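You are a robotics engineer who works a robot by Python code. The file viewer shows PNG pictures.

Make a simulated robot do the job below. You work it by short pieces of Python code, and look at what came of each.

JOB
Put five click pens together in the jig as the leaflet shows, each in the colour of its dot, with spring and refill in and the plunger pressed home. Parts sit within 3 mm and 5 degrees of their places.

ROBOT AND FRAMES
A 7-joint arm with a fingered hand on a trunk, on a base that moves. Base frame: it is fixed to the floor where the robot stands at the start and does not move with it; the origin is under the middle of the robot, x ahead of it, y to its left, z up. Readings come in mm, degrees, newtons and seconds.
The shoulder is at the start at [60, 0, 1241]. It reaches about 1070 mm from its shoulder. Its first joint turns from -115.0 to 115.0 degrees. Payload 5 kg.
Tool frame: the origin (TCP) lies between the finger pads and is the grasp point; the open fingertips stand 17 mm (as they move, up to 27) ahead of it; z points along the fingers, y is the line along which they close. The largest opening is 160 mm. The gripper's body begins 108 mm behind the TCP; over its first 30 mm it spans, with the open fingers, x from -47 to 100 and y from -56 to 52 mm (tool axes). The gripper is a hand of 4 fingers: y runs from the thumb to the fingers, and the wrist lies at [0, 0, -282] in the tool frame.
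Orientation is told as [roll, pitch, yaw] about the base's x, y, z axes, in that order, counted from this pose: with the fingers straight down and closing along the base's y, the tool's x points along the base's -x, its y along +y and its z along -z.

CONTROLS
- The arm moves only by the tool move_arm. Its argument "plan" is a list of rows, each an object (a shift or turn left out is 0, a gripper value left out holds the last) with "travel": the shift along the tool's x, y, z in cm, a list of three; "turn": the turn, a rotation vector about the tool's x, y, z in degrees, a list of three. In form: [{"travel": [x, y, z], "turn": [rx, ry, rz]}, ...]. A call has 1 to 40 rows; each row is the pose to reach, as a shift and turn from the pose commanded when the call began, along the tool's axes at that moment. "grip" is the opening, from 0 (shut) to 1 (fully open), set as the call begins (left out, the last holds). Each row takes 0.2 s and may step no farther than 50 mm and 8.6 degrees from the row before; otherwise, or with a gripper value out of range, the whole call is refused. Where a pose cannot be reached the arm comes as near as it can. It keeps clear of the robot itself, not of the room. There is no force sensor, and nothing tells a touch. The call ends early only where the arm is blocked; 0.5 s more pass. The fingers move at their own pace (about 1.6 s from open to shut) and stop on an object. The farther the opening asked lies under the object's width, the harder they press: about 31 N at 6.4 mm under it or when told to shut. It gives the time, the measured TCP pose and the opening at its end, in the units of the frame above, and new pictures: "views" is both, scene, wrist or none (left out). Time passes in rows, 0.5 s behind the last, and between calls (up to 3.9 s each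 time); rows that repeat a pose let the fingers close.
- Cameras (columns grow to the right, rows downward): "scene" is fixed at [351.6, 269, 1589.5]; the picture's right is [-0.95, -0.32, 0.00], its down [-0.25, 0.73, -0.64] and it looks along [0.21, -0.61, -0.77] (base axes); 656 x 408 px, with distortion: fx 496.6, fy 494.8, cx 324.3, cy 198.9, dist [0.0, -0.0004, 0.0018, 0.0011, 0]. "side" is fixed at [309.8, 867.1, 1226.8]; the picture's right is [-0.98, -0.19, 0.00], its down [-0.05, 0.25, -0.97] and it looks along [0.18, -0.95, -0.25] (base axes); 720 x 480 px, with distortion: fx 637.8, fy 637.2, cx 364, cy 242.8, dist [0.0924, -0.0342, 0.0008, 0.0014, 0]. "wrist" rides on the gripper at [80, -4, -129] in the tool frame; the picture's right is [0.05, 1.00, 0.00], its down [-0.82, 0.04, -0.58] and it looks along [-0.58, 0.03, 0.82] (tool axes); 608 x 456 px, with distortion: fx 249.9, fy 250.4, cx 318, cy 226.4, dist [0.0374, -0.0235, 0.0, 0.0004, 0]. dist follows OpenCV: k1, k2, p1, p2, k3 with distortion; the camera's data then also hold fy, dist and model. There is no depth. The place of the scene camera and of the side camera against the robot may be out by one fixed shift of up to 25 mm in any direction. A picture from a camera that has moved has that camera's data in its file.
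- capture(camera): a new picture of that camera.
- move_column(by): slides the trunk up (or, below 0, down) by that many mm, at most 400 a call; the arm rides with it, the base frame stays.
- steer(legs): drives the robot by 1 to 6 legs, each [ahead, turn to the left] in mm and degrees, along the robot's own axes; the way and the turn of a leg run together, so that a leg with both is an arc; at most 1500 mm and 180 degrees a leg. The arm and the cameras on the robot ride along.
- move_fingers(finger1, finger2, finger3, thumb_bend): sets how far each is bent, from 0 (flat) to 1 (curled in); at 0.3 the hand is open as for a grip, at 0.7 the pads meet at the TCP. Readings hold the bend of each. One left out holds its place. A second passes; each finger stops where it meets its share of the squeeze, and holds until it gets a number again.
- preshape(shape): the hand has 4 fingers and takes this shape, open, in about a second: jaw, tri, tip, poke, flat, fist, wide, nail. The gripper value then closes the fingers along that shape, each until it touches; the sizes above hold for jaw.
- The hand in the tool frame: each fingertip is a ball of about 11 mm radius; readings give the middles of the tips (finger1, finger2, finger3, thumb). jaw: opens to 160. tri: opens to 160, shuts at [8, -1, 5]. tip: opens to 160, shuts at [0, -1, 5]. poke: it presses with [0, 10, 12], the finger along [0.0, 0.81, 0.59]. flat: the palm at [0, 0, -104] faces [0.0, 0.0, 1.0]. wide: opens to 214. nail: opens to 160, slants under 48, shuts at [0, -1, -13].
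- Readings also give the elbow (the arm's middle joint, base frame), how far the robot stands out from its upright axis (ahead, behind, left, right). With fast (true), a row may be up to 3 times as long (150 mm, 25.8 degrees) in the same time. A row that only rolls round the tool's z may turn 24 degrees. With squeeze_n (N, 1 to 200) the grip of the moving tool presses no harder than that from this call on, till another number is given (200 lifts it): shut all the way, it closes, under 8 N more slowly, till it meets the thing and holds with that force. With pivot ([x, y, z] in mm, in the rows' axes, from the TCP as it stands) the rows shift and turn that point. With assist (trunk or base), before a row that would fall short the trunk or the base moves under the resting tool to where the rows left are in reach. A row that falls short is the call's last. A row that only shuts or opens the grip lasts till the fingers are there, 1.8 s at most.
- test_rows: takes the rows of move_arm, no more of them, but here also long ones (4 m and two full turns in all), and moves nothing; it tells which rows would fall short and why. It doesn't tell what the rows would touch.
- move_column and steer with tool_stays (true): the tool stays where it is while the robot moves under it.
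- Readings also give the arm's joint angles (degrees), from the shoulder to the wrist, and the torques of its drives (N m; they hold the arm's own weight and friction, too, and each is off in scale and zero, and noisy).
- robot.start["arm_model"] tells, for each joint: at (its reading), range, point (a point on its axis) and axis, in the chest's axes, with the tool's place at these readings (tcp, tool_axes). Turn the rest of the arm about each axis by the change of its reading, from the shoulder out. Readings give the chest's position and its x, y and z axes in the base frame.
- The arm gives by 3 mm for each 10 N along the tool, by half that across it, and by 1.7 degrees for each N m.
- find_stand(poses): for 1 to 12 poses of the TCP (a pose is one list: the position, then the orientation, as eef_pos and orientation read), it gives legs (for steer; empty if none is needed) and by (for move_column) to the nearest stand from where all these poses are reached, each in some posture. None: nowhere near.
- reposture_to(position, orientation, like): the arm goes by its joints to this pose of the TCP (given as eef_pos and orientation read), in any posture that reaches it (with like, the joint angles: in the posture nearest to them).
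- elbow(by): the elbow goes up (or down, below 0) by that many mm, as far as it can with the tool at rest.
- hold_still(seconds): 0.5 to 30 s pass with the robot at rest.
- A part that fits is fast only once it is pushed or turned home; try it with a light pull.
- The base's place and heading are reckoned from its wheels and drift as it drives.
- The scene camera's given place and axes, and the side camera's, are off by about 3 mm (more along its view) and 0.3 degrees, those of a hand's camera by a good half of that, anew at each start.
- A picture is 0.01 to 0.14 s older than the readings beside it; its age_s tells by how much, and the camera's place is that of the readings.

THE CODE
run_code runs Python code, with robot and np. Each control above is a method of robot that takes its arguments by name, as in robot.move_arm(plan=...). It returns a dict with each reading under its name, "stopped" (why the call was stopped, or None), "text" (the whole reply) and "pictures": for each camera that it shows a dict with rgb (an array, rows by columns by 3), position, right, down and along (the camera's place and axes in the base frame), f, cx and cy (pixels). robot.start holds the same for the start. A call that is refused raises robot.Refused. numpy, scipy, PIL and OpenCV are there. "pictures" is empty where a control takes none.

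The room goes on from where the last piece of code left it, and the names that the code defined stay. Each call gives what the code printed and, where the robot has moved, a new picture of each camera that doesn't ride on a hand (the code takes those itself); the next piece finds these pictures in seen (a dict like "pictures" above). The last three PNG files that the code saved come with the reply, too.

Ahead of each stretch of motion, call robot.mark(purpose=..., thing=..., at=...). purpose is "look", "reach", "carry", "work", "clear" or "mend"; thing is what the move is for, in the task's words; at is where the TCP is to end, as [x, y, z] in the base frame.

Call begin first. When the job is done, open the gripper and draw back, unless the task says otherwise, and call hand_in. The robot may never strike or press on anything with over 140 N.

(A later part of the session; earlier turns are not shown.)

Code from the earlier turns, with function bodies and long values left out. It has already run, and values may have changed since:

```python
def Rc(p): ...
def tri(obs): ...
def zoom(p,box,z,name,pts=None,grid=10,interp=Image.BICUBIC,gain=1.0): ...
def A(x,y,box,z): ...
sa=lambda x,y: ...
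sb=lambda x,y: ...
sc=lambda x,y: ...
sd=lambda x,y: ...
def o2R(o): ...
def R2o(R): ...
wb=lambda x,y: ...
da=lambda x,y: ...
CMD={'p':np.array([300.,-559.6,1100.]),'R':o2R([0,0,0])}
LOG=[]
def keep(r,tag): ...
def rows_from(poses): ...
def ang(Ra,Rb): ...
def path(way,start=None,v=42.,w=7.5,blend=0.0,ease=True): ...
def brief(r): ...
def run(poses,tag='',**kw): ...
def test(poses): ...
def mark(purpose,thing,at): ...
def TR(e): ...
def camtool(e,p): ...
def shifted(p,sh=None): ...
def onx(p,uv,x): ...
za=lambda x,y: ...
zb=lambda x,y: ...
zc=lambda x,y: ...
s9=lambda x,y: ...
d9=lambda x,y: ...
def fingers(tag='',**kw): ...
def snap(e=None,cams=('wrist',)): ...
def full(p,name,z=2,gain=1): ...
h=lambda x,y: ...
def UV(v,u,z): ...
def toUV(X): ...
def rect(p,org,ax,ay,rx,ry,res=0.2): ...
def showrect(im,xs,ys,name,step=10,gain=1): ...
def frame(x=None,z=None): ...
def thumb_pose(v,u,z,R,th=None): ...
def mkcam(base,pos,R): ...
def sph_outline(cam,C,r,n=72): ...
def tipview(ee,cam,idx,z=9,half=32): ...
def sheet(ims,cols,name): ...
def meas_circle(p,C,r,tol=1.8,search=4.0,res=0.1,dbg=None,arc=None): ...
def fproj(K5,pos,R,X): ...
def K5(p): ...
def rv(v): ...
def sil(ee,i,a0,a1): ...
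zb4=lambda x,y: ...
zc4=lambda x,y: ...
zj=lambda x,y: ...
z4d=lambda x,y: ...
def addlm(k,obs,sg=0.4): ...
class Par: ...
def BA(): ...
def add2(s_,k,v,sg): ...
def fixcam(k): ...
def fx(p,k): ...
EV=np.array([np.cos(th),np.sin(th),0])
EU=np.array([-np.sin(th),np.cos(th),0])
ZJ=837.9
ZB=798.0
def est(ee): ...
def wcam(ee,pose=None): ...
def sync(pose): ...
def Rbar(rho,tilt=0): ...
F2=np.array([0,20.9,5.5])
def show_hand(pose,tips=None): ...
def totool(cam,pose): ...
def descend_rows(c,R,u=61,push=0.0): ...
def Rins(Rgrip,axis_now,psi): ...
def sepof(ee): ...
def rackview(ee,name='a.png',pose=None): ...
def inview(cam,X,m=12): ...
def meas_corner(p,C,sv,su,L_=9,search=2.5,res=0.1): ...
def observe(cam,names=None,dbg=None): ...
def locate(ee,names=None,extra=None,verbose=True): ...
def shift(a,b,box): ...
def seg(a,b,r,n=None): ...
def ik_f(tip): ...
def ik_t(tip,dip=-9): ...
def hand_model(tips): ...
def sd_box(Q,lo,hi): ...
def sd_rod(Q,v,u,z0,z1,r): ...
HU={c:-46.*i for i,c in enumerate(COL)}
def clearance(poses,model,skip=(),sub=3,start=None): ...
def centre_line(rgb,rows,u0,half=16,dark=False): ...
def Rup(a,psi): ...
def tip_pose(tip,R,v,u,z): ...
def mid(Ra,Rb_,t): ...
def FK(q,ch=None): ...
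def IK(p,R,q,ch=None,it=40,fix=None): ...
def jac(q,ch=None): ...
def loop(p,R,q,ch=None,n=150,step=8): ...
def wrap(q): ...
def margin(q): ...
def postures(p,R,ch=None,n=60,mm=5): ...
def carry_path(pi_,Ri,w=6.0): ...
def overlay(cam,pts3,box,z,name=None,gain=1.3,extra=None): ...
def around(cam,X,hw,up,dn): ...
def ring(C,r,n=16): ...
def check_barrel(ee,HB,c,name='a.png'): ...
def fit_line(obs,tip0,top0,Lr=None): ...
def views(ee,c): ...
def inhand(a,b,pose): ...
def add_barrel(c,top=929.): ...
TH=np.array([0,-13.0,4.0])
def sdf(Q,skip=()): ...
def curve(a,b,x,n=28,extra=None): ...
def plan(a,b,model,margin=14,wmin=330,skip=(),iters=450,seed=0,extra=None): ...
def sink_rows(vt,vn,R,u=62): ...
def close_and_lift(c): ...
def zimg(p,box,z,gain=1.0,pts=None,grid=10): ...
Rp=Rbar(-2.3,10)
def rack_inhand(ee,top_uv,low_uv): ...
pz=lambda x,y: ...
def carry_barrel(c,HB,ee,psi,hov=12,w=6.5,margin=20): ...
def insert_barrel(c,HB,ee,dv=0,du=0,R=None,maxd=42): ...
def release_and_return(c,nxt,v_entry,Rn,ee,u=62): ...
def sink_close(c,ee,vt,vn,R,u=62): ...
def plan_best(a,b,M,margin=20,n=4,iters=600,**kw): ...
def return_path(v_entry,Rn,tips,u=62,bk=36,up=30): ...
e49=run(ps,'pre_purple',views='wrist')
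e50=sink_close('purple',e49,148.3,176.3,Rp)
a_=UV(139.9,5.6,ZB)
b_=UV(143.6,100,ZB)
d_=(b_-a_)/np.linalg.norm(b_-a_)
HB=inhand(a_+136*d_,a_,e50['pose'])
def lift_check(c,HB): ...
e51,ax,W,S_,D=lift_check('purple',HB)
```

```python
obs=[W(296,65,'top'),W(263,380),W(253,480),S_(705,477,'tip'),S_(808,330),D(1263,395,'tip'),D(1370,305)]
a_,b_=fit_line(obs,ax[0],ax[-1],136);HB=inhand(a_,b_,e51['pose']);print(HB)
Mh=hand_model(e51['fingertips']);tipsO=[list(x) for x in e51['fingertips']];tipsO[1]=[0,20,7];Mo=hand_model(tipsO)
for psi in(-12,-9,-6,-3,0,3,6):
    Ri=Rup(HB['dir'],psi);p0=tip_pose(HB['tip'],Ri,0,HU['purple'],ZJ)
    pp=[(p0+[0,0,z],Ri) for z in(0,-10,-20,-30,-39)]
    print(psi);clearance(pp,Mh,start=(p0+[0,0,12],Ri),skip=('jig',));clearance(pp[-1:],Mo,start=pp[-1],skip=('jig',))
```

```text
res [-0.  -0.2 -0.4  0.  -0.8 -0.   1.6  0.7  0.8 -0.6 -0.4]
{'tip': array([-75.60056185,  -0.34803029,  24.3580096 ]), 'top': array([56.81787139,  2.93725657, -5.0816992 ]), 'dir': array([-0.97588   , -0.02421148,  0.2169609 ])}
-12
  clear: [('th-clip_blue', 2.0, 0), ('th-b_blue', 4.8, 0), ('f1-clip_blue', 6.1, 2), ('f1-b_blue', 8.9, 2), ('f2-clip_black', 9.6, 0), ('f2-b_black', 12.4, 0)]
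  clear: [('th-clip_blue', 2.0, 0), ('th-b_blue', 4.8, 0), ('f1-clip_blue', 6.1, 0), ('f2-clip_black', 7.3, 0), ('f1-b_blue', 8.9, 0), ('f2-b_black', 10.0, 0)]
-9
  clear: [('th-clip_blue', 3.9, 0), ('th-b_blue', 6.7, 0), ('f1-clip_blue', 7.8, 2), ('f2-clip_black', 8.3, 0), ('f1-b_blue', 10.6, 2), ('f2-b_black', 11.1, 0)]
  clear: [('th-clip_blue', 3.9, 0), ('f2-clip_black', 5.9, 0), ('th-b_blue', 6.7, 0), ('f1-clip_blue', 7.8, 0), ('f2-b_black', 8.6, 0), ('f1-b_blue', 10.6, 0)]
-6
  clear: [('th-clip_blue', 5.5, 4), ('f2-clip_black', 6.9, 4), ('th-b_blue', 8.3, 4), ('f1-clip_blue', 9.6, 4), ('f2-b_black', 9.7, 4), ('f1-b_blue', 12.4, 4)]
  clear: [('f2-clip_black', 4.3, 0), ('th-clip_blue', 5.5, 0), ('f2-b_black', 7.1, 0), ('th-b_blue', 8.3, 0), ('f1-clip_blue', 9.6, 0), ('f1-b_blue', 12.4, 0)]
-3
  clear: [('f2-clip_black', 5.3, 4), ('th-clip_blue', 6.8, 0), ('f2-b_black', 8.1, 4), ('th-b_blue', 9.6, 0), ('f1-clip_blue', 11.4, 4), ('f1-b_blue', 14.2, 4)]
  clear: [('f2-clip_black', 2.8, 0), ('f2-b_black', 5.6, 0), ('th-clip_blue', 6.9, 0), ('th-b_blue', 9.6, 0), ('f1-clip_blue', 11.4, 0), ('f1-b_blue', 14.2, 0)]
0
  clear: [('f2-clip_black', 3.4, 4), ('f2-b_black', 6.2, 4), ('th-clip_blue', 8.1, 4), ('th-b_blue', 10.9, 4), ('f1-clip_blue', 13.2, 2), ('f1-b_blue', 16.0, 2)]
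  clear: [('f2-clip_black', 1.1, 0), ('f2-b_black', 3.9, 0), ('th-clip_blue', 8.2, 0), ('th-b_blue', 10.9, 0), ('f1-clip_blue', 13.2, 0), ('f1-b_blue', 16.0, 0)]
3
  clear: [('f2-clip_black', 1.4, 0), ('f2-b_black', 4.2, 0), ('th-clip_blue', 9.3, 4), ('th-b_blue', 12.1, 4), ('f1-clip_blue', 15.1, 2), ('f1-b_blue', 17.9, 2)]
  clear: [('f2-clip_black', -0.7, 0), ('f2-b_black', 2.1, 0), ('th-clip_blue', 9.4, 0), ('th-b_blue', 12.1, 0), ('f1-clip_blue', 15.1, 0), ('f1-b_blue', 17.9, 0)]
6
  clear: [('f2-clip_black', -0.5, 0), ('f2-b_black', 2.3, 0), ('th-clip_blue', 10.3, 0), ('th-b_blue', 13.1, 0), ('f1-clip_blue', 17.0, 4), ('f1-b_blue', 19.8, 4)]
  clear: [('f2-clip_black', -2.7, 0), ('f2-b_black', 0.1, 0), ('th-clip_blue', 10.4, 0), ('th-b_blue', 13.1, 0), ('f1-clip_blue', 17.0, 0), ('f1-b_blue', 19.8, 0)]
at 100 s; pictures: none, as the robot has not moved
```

```python
def carry_barrel(c,HB,ee,psi,hov=12,w=6.5,margin=18,back=26):
    Ri=Rup(HB['dir'],psi);pi_=tip_pose(HB['tip'],Ri,0,HU[c],ZJ+hov)
    M=hand_model(ee['fingertips']);M['barrel']=np.array(seg(HB['top'],HB['tip']-4*HB['dir'],4.8))
    way=plan_best((CMD['p'],CMD['R']),(pi_+[0,0,30],Ri),M,margin=margin,iters=700)+[(pi_+[0,0,12],Ri,22),(pi_,Ri,12)]
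    ps=path(way,w=w,v=36);print(len(ps));cl_=clearance(ps,M);rr=test(ps)
    return ps,cl_,'every row' in rr['text']
ps,cl_,ok=carry_barrel('purple',HB,e51,-7)
for p,R in ps:print(np.round(toUV(p)),np.round(R2o(R)),np.round(toUV(p+R@HB['tip'])))
```

```text
best len 320 clr 16.4 wrist 330
22
  clear: [('th-clip_blue', 5.1, 21), ('f2-clip_black', 7.5, 21), ('th-b_blue', 7.9, 21), ('f2-b_black', 10.3, 21), ('barrel-jig', 11.1, 21), ('f3-clip_blue', 16.1, 16)]
every row is in reach
[138.  50. 842.] [ 1. -8. 86.] [136. 128. 829.]
[126.  27. 864.] [-2. -5. 89.] [120. 104. 846.]
[115.   6. 883.] [-5. -1. 93.] [106.  81. 859.]
[106. -13. 899.] [-8.  4. 97.] [ 93.  60. 870.]
[ 97. -30. 912.] [-10.   8. 100.] [ 82.  40. 878.]
[ 89. -46. 924.] [-12.  13. 103.] [ 72.  21. 884.]
[ 82. -60. 933.] [-14.  17. 106.] [ 64.   3. 888.]
[ 76. -73. 942.] [-16.  22. 110.] [ 56. -15. 891.]
[ 70. -85. 948.] [-17.  27. 113.] [ 49. -31. 893.]
[ 64. -96. 954.] [-18.  32. 116.] [ 44. -47. 894.]
[  58. -106.  958.] [-19.  37. 119.] [ 39. -63. 895.]
[  53. -115.  962.] [-20.  42. 122.] [ 35. -77. 894.]
[  48. -123.  965.] [-21.  47. 125.] [ 32. -91. 894.]
[  43. -131.  966.] [-20.  52. 129.] [  29. -104.  893.]
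[  37. -137.  967.] [-20.  57. 133.] [  26. -116.  891.]
[  32. -142.  967.] [-18.  62. 138.] [  24. -127.  890.]
[  25. -146.  966.] [-15.  67. 144.] [  22. -136.  888.]
[  18. -148.  965.] [-10.  72. 153.] [  18. -143.  885.]
[   7. -145.  962.] [ -0.  76. 166.] [  12. -146.  882.]
[  -7. -136.  950.] [  6.  77. 174.] [  -0. -138.  871.]
[  -7. -136.  935.] [  6.  77. 174.] [  -0. -138.  856.]
[  -7. -136.  929.] [  6.  77. 174.] [  -0. -138.  850.]
at 100 s; pictures: scene, side
```

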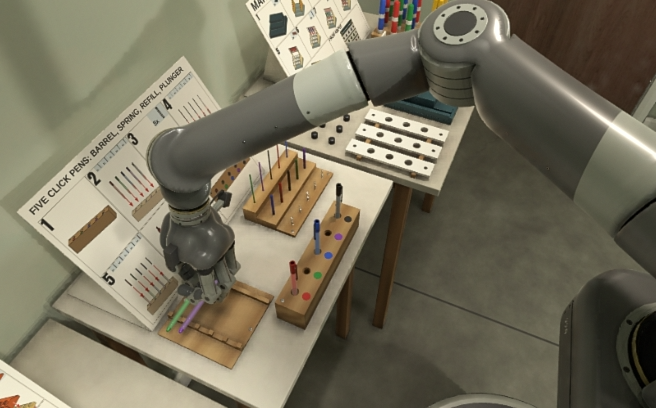

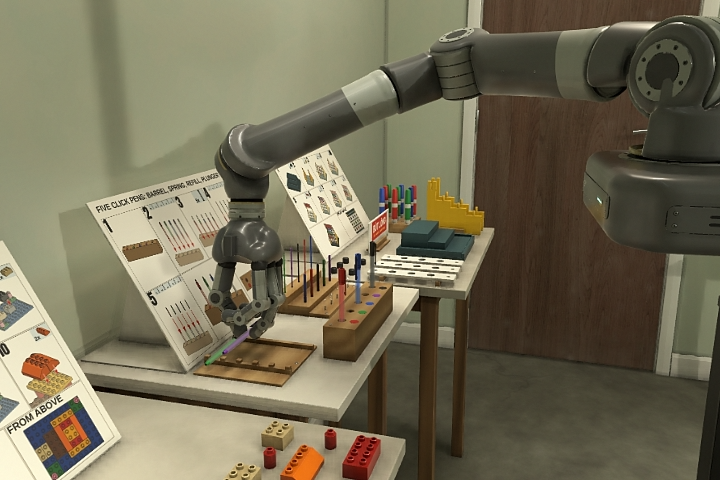

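```python
mark('carry','purple barrel',ps[-1][0]-[0,0,51])
e52=run(ps,'carry_purple',views='wrist');snap(e52,('side','scene'));print(sepof(e52))
ax=check_barrel(e52,HB,'purple')
```

```text
t 104.8 pos [504.9, -239.8, 929.5] ori [6.5, 77.2, 173.6] w 28.7 stop None | cmd [ 504.7 -241.6  929. ] dR 0.36
   tips [[29.7, -21.0, -26.3], [0.5, 15.8, 7.9], [-30.0, -18.7, -24.4], [0.0, -12.8, 4.8]] bend [0.88, 0.67, 0.87, 0.7] q [97.6, 82.1, 37.4, 138.7, -25.2, -73.2, 56.0]
28.771861253662408
  fix [ 0.17 -0.35  0.11] [-0.01 -0.    0.  ] ['d_purple'] res 0.2 vs cmd [0.9 1.6 1.4]
  tip [ 0.6  1.5 13.4] top [  1.1   1.7 151.4]
at 105 s; pictures: scene, side, a.png
```

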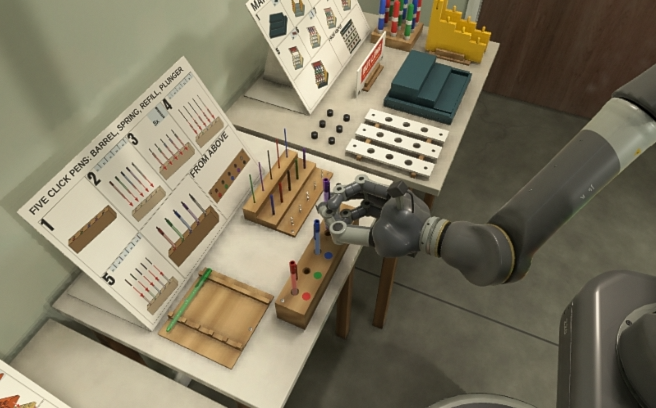

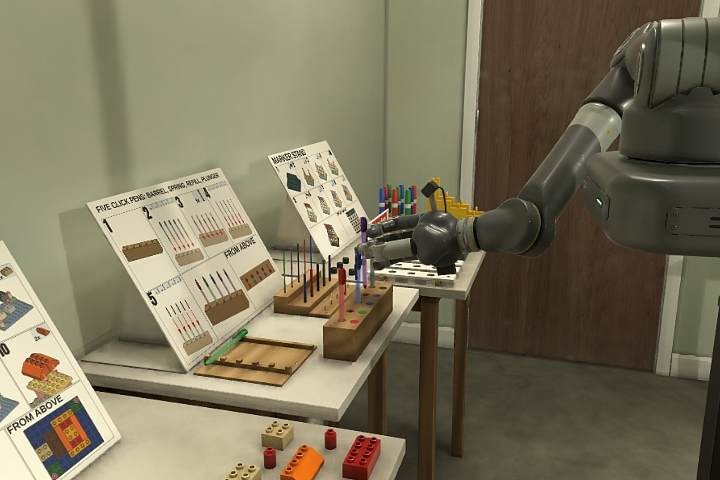

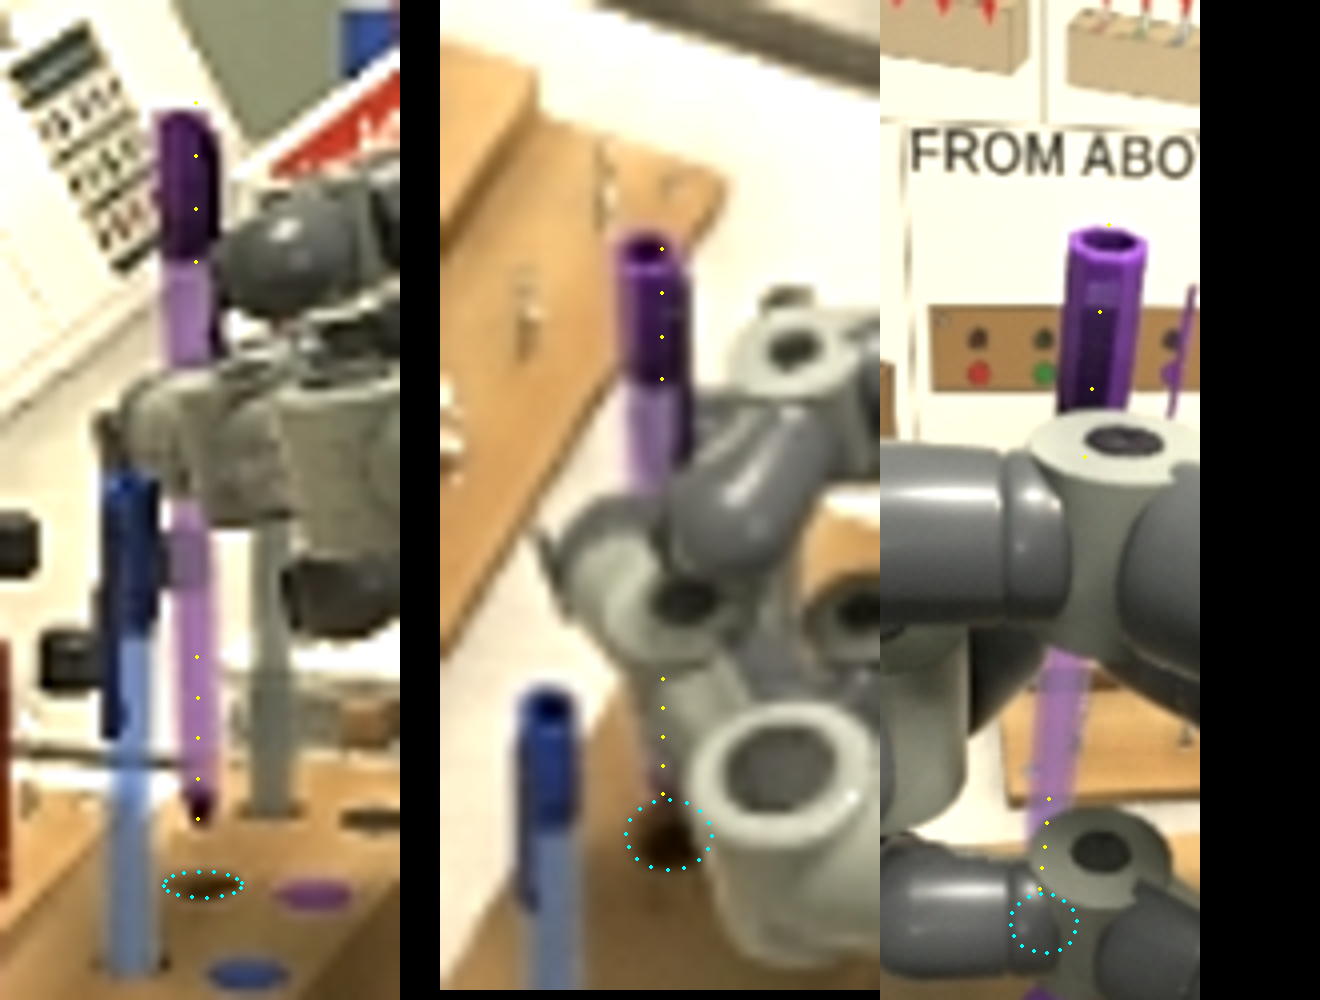

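```python
D,S_,W=views(e52,'purple')
obs=[D(200,824,'tip'),D(197,700),D(186,310),S_(647,250,'top'),S_(651,470),S_(661,795,'tip'),W(1108,241,'top'),W(1067,670),W(1052,800)]
a_,b_=fit_line(obs,ax[0],ax[-1],136);print(np.round(toUV(a_),1),np.round(toUV(b_),1))
HB=inhand(a_,b_,e52['pose']);print(HB)
Ri=Rup(HB['dir'],-7)
ps=insert_barrel('purple',HB,e52,R=Ri,dv=0.5,du=0.5);test(ps)
```

```text
res [-0.5 -0.1  0.6  0.1 -0.4  0.5 -0.8  0.9 -0.2  0.4  0.   1.2 -0.8  0.1]
[ 7.000e-01 -1.373e+02  8.502e+02] [   4.2 -137.1  986.2]
{'tip': array([-76.63673366,   0.46563896,  24.82679449]), 'top': array([56.7667483 ,  3.26650782, -1.84431338]), 'dir': array([-0.98038647, -0.02058368,  0.19600683])}
  depth 40.3
  clear: [('f3-jig', 3.7, 7), ('th-clip_blue', 3.7, 0), ('th-b_blue', 6.5, 0), ('f2-clip_black', 8.7, 0), ('f1-clip_blue', 9.8, 7), ('f2-b_black', 11.4, 0)]
every row is in reach
at 105 s; pictures: scene, side
```

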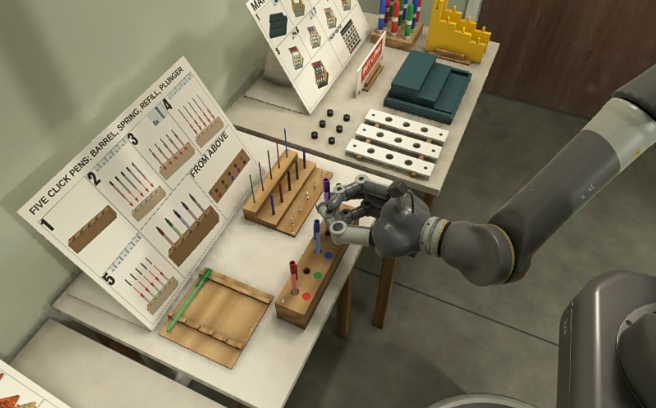

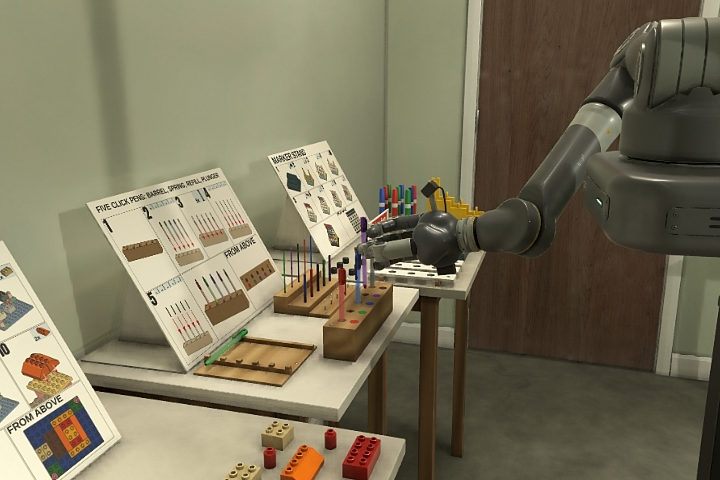

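```python
e53=run(ps,'ins_purple',views='wrist');snap(e53,('side','scene'));print(sepof(e53),e53['joint torques'],e52['joint torques'])
ax=check_barrel(e53,HB,'purple')
```

```text
t 106.8 pos [504.2, -240.3, 877.0] ori [5.4, 78.7, 172.7] w 28.7 stop None | cmd [ 503.5 -240.2  877.6] dR 0.16
   tips [[29.7, -21.0, -26.3], [0.5, 15.8, 7.9], [-30.0, -18.7, -24.4], [0.0, -12.8, 4.8]] bend [0.88, 0.67, 0.87, 0.7] q [96.9, 89.9, 32.6, 131.4, -32.6, -74.6, 58.3]
28.771861253662408 [0.25, -14.64, 6.37, 4.96, -1.5, -1.42, -0.01] [0.71, -14.09, 7.13, 5.4, -1.63, -1.25, -0.13]
  fix [-0.08 -0.4  -0.41] [-0.02  0.    0.01] ['d_red'] res 0.2 vs cmd [ 0.6 -0.8 -0.3]
  tip [  1.3  -0.2 -40.6] top [ 1.  -0.3 97.4]
at 107 s; pictures: scene, side, a.png
```

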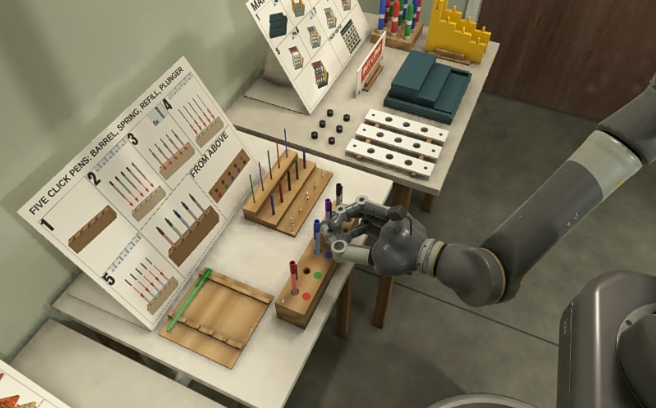

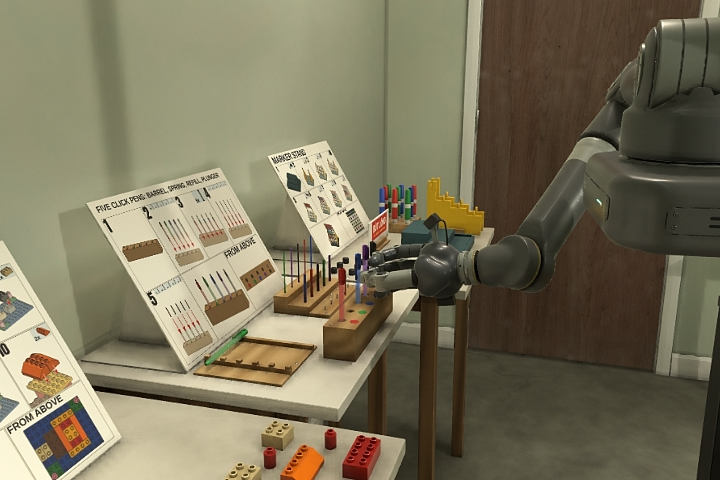

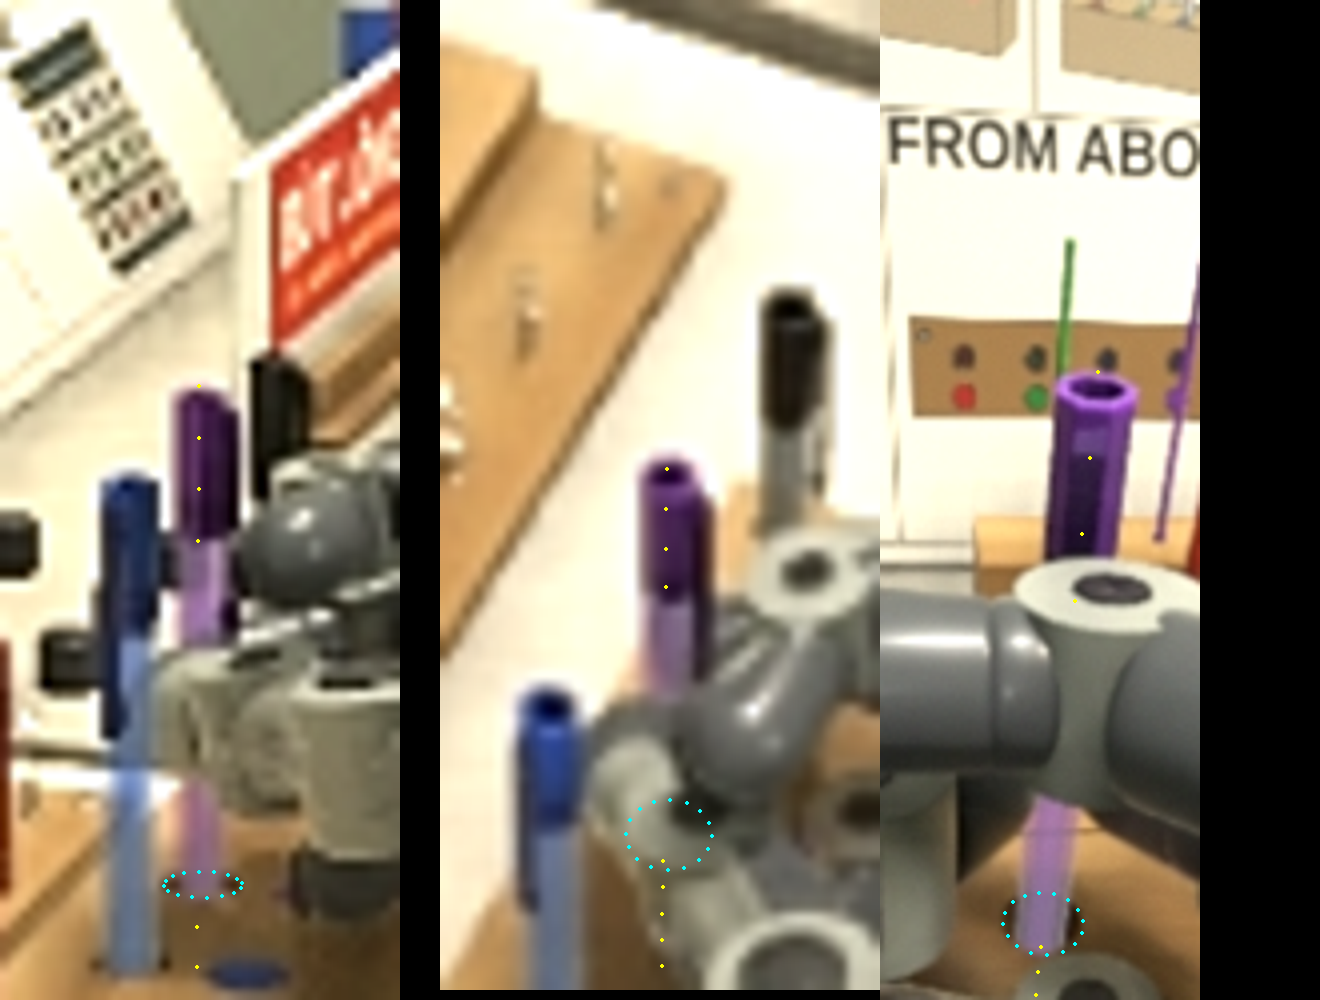

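```python
Rr=CMD['R'];mark('clear','purple barrel',CMD['p']-EV*38+[0,0,24])
e54=fingers('release_purple',finger2=0.64);add_barrel('purple')
ps,cl_,ok=return_path(196,Rp,e54['fingertips'],bk=42,up=30)
Mh=hand_model(e54['fingertips'])
clearance(ps[:4],Mh)
for p,R in ps:print(np.round(toUV(p)),np.round(R2o(R)))
sr=sink_rows(177,None,Rp);clearance(sr,Mh,start=ps[-1],skip=('rack','table'))
```

```text
t 107.7 pos [504.1, -240.4, 877.2] ori [5.4, 78.7, 172.7] w 28.0 stop None | cmd [ 503.5 -240.2  877.6] dR 0.16
   tips [[29.7, -21.0, -26.3], [-0.6, 19.2, 7.2], [-30.0, -18.7, -24.4], [0.1, -13.0, 4.3]] bend [0.88, 0.65, 0.87, 0.7] q [96.9, 89.8, 32.6, 131.5, -32.5, -74.6, 58.3]
  best len 429 clr 9.2 wrist 329
26
  clear: [('th-leaflet', 6.3, 22), ('th-clip_purple', 13.9, 2), ('f2-clip_purple', 15.9, 0), ('th-b_purple', 16.0, 2), ('th-clip_blue', 16.4, 0), ('f3-clip_purple', 17.5, 3)]
every row is in reach
  clear: [('th-clip_purple', -2.6, 0), ('f2-clip_purple', -1.6, 0), ('th-b_purple', -0.8, 0), ('f2-b_purple', 0.1, 0), ('f3-jig', 3.8, 0), ('th-clip_blue', 4.9, 0)]
[ -11. -133.  878.] [  6.  79. 173.]
[ -19. -130.  881.] [  6.  79. 173.]
[ -33. -129.  891.] [  6.  79. 173.]
[ -49. -127.  907.] [  6.  79. 173.]
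[ -35. -132.  939.] [  6.  79. 173.]
[ -12. -136.  967.] [  5.  78. 172.]
[  20. -133.  985.] [ -0.  77. 166.]
[  54. -123.  986.] [ -8.  74. 156.]
[  85. -108.  975.] [-15.  70. 146.]
[106. -93. 961.] [-19.  64. 138.]
[122. -80. 948.] [-21.  59. 133.]
[135. -67. 935.] [-21.  53. 128.]
[145. -55. 923.] [-21.  48. 124.]
[153. -43. 913.] [-21.  42. 121.]
[159. -31. 902.] [-20.  37. 118.]
[165. -21. 893.] [-19.  31. 114.]
[170. -10. 884.] [-17.  26. 111.]
[173.   0. 876.] [-16.  21. 108.]
[176.  10. 868.] [-14.  16. 105.]
[179.  20. 861.] [-11.  11. 101.]
[181.  30. 855.] [-9.  6. 98.]
[182.  39. 849.] [-6.  1. 94.]
[183.  48. 843.] [-3. -4. 90.]
[183.  57. 838.] [ 1. -8. 86.]
[183.  61. 829.] [  2. -10.  84.]
[183.  61. 823.] [  2. -10.  84.]
  clear: [('th-leaflet', -2.0, 6), ('f1-leaflet', 14.0, 6), ('f1-rail', 19.3, 6), ('f3-leaflet', 20.2, 6), ('f3-teeth', 26.9, 6), ('th-rail', 29.5, 6)]
at 108 s; pictures: scene, side
```

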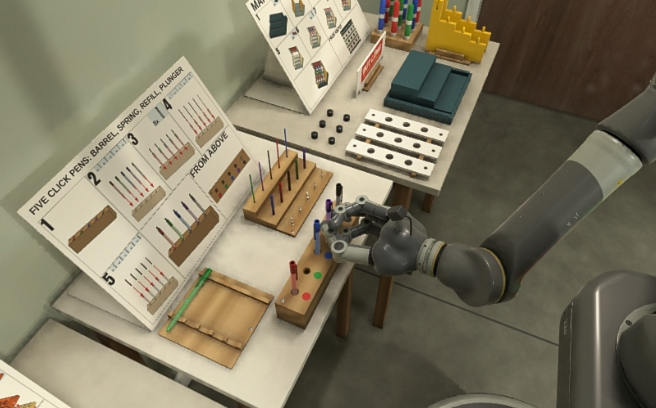

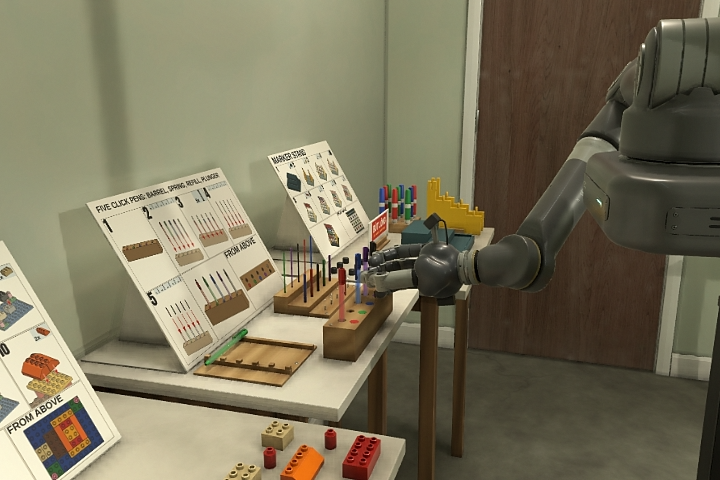

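```python
snap(e54,('side','scene','wrist'))
cs=fx(e54['pictures']['scene'],'S');cd=fx(e54['pictures']['side'],'D')
im,xs,ys=rect(cs,UV(0,0,782),EV,EU,(140,260),(-40,190),0.3);I1=showrect(im,xs,ys,None)
im,xs,ys=rect(cd,UV(0,0,782),EV,EU,(140,260),(-40,190),0.3);I2=showrect(im,xs,ys,None)
im,xs,ys=rect(wcam(e49),UV(0,0,782),EV,EU,(140,260),(-40,190),0.3);I3=showrect(im,xs,ys,None)
I4=overlay(cd,np.array([UV(0,HU[c],929) for c in HU]),around(cd,UV(0,-92,929),35,30,60),6)
sheet([I1,I2,I3,I4],4,'a.png')
for vn in(203,205,207):
    sr=sink_rows(177,vn,Rp);print([np.round(toUV(p+R@TH)[[0,2]],1).tolist() for p,R in sr]);clearance(sr,Mh,start=sr[0],skip=('rack','table'))
```

```text
[[190.3, 815.0], [190.1, 811.0], [188.4, 808.0], [186.7, 805.4], [185.2, 803.2], [184.3, 801.4], [184.1, 800.0]]
  clear: [('th-leaflet', 7.1, 6), ('f1-rail', 19.3, 6), ('f1-leaflet', 23.1, 6), ('f3-teeth', 26.9, 6), ('f3-leaflet', 29.3, 6), ('th-rail', 29.5, 6)]
[[191.3, 815.0], [191.1, 811.0], [189.7, 808.0], [188.3, 805.4], [187.0, 803.2], [186.3, 801.4], [186.1, 800.0]]
  clear: [('th-leaflet', 5.3, 6), ('f1-rail', 19.3, 6), ('f1-leaflet', 21.4, 6), ('f3-teeth', 26.9, 6), ('f3-leaflet', 27.6, 6), ('th-rail', 29.5, 6)]
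[[192.3, 815.0], [192.2, 811.0], [191.0, 808.0], [189.9, 805.4], [188.9, 803.2], [188.3, 801.4], [188.1, 800.0]]
  clear: [('th-leaflet', 3.6, 6), ('f1-rail', 19.3, 6), ('f1-leaflet', 19.6, 6), ('f3-leaflet', 25.8, 6), ('f3-teeth', 26.9, 6), ('th-rail', 29.5, 6)]
at 108 s; pictures: a.png
```

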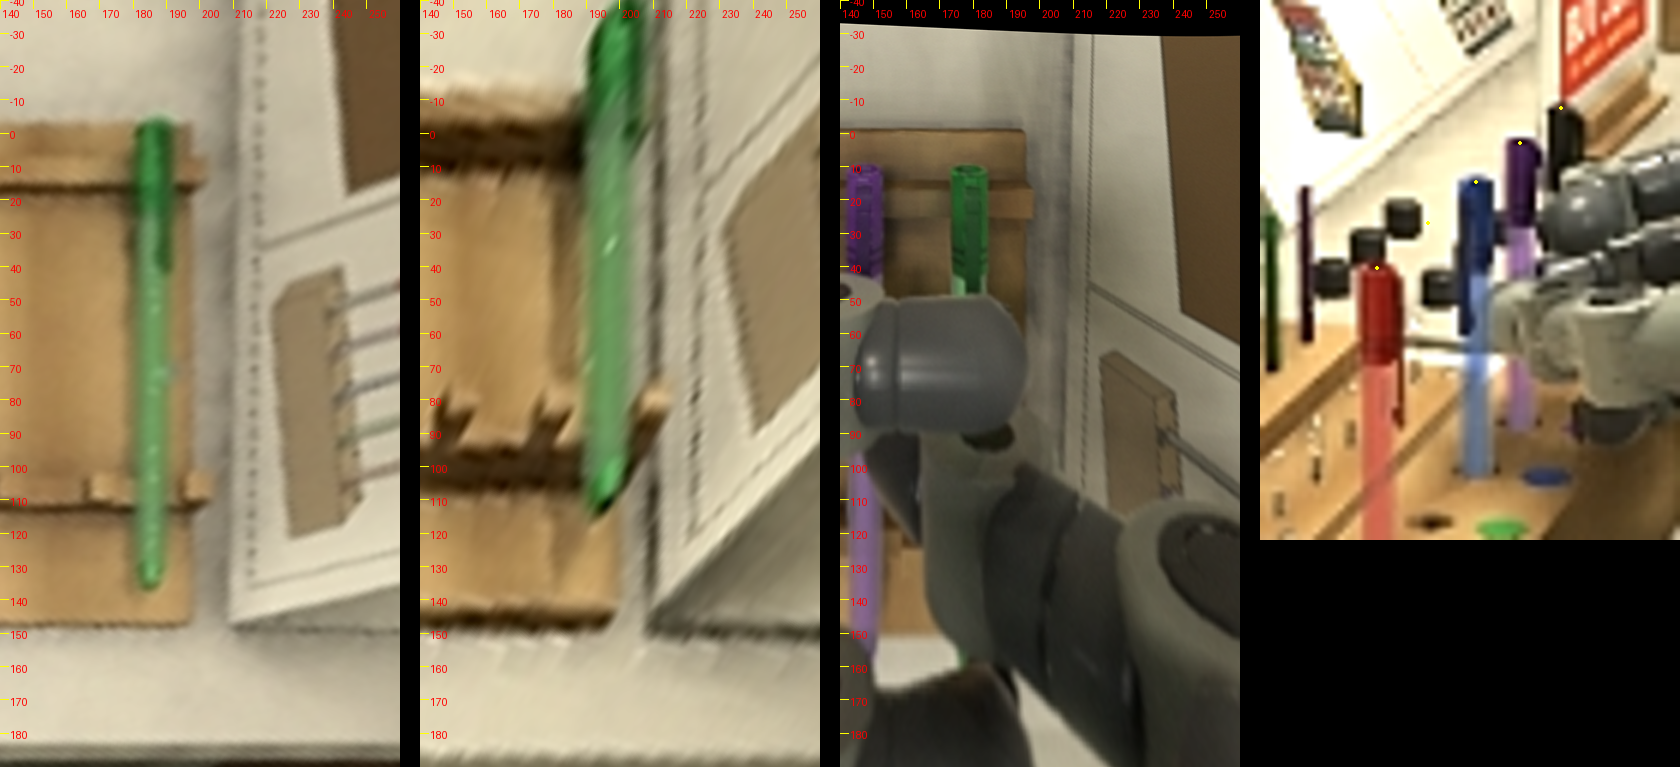

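```python
ps,cl_,ok=return_path(190.5,Rp,e54['fingertips'],bk=42,up=34)
if ok and cl_>8:
    mark('reach','green barrel',ps[-1][0]-[0,0,18])
    e55=run(ps,'pre_green',views='wrist');show_hand(locate(e55),e55['fingertips']);rackview(e55,'p.png')
```

```text
best len 433 clr 14.0 wrist 329
25
  clear: [('th-clip_purple', 10.6, 2), ('th-leaflet', 11.0, 21), ('th-b_purple', 12.6, 2), ('f2-clip_purple', 14.2, 1), ('th-clip_blue', 16.2, 0), ('f2-b_purple', 16.7, 2)]
every row is in reach
t 113.3 pos [709.4, -63.9, 821.6] ori [2.2, -10.1, 84.1] w 28.1 stop None | cmd [708.3 -64.2 823.5] dR 0.29
   tips [[29.7, -21.0, -26.3], [0.0, 21.3, 6.1], [-30.0, -18.7, -24.4], [0.0, -12.1, 4.1]] bend [0.88, 0.64, 0.87, 0.7] q [44.9, 91.5, 72.2, 71.8, 128.3, -82.3, 52.5]
  fix [0. 0. 0.] [0. 0. 0.] [] res 0 vs cmd [ 0.2  0.3 -0.6]
  thumb [189.8  62.4 818.3] f2 [156.4  62.6 817.7]
at 113 s; pictures: scene, side, p.png
```

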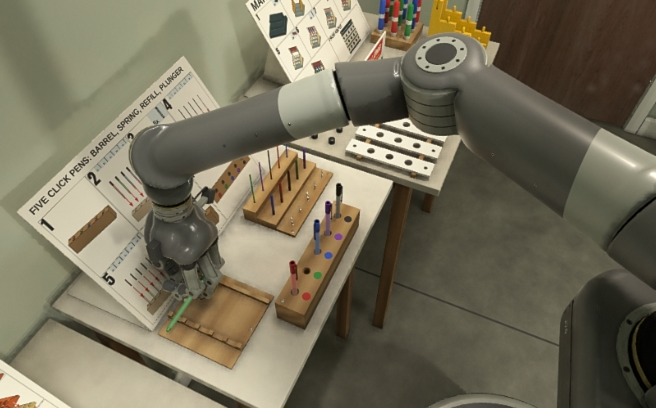

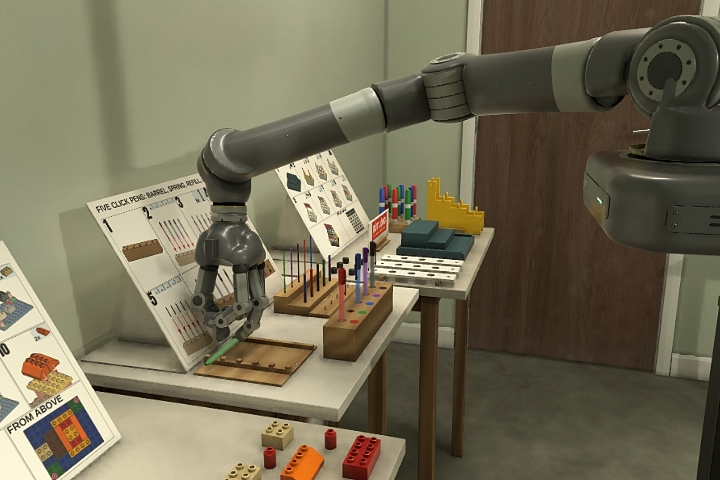

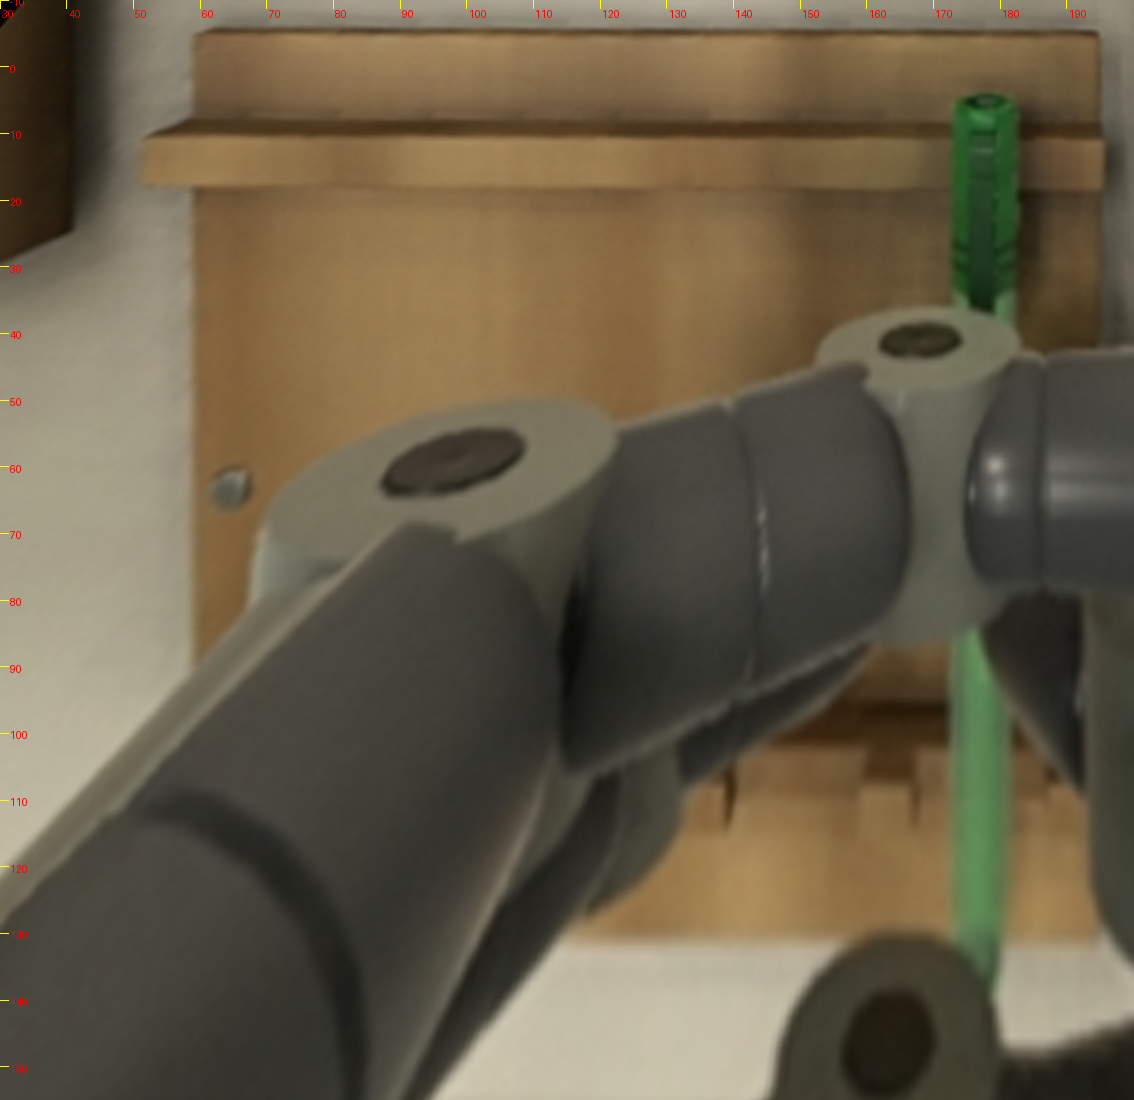

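```python
e56=sink_close('green',e55,177.4,205.4,Rp)
```

```text
clear: [('th-table', 1.1, 6), ('f2-table', 3.3, 6), ('th-leaflet', 6.1, 6), ('f1-rail', 19.3, 6), ('f1-leaflet', 21.8, 6), ('f3-teeth', 26.9, 6)]
t 115.2 pos [704.5, -62.9, 805.1] ori [2.1, -10.0, 84.1] w 28.0 stop None | cmd [703.4 -63.7 804.5] dR 0.32
   tips [[29.7, -21.0, -26.3], [0.0, 21.3, 6.1], [-30.0, -18.7, -24.4], [0.0, -12.1, 4.1]] bend [0.88, 0.64, 0.87, 0.7] q [45.1, 92.6, 71.2, 72.1, 126.7, -80.5, 52.0]
  fix [0. 0. 0.] [0. 0. 0.] [] res 0 vs cmd [0.9 0.6 1.3]
  thumb [185.6  62.6 801.3] f2 [152.2  62.9 800.5]
[-0.08, -22.08, 9.92, -3.15, 0.46, 0.3, 0.11] [1.2, -22.33, 10.31, -2.72, 0.32, 0.28, 0.2]
t 116.5 pos [704.2, -62.6, 805.0] ori [2.1, -10.0, 84.1] w 27.8 stop None | cmd [703.4 -63.7 804.5] dR 0.32
   tips [[29.7, -21.0, -26.3], [-0.2, 15.7, 8.0], [-30.0, -18.7, -24.4], [-0.3, -14.4, 3.8]] bend [0.88, 0.67, 0.87, 0.69] q [45.1, 92.6, 71.2, 72.2, 126.7, -80.5, 52.0]
  fix [0. 0. 0.] [0. 0. 0.] [] res 0 vs cmd [0.6 0.9 1.2]
  thumb [187.6  63.2 801.4] f2 [157.4  63.7 798.4]
  sep 30.39177520316969
at 116 s; pictures: scene, side, p.png
```

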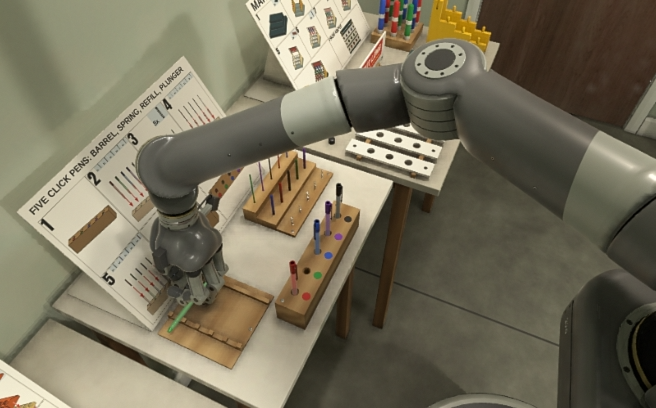

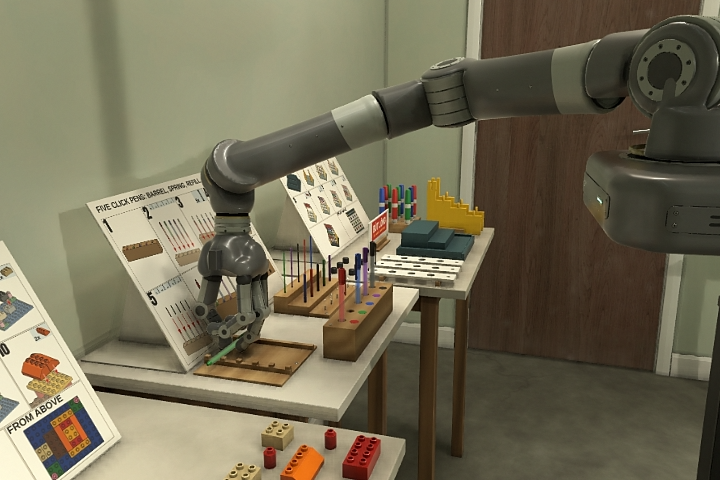

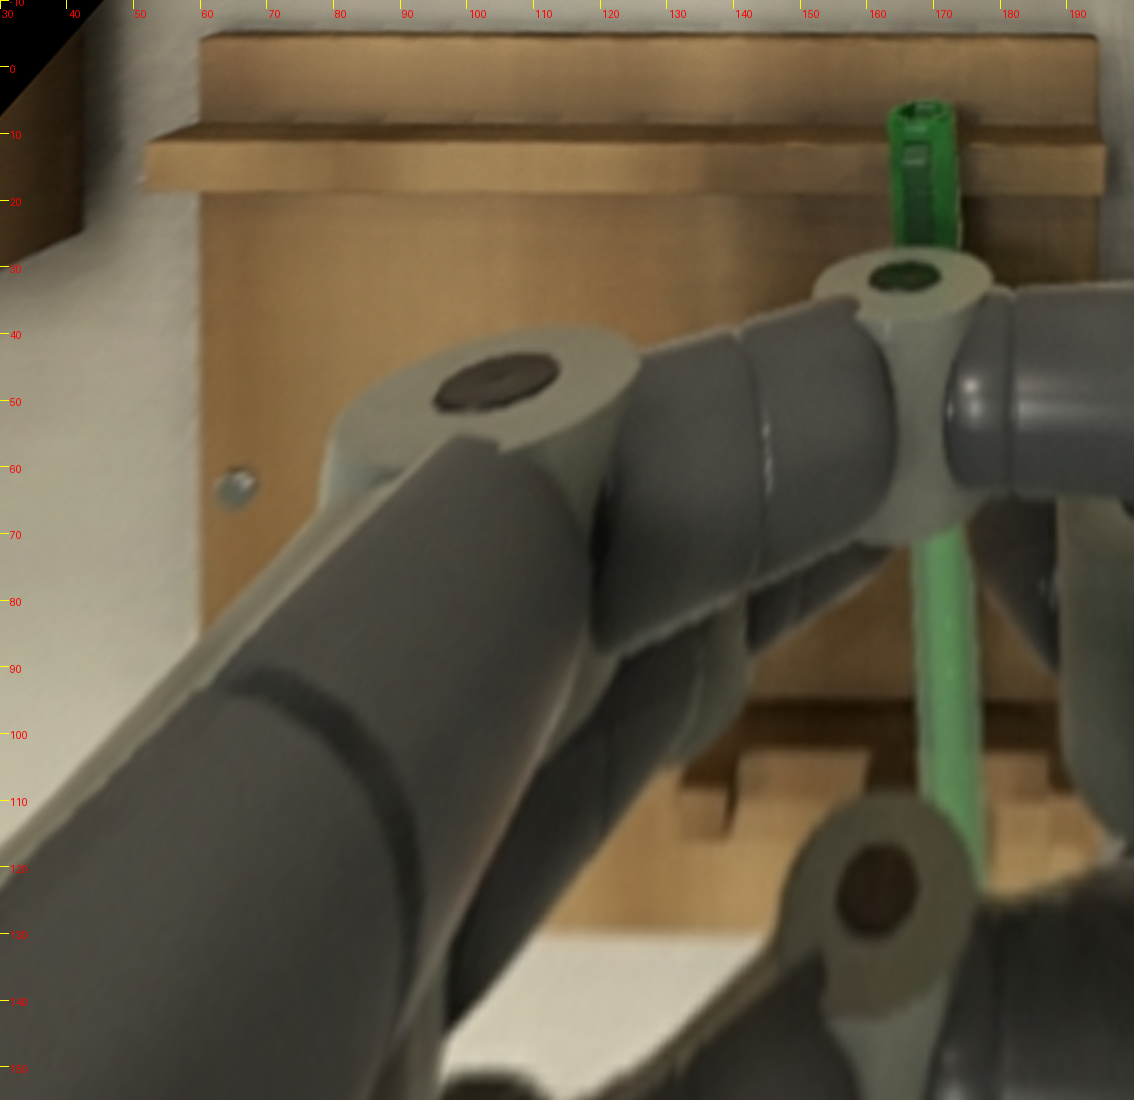

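```python
a_=UV(168.4,6.5,ZB);b_=UV(172.5,100,ZB);d_=(b_-a_)/np.linalg.norm(b_-a_)
HB=inhand(a_+136*d_,a_,e56['pose'])
e57,ax,W,S_,D=lift_check('green',HB)
```

```text
t 118.0 pos [703.6, -64.0, 830.6] ori [2.1, -10.0, 84.1] w 27.8 stop None | cmd [703.4 -63.7 830.5] dR 0.32
   tips [[29.7, -21.0, -26.3], [0.0, 13.8, 7.5], [-30.0, -18.7, -24.4], [-0.3, -14.4, 3.8]] bend [0.88, 0.68, 0.87, 0.69] q [46.0, 90.7, 72.5, 73.9, 128.3, -82.5, 53.6]
  fix [0. 0. 0.] [0. 0. 0.] [] res 0 vs cmd [-0.1 -1.   0.7]
28.443276885759843
at 118 s; pictures: scene, side, a.png
```

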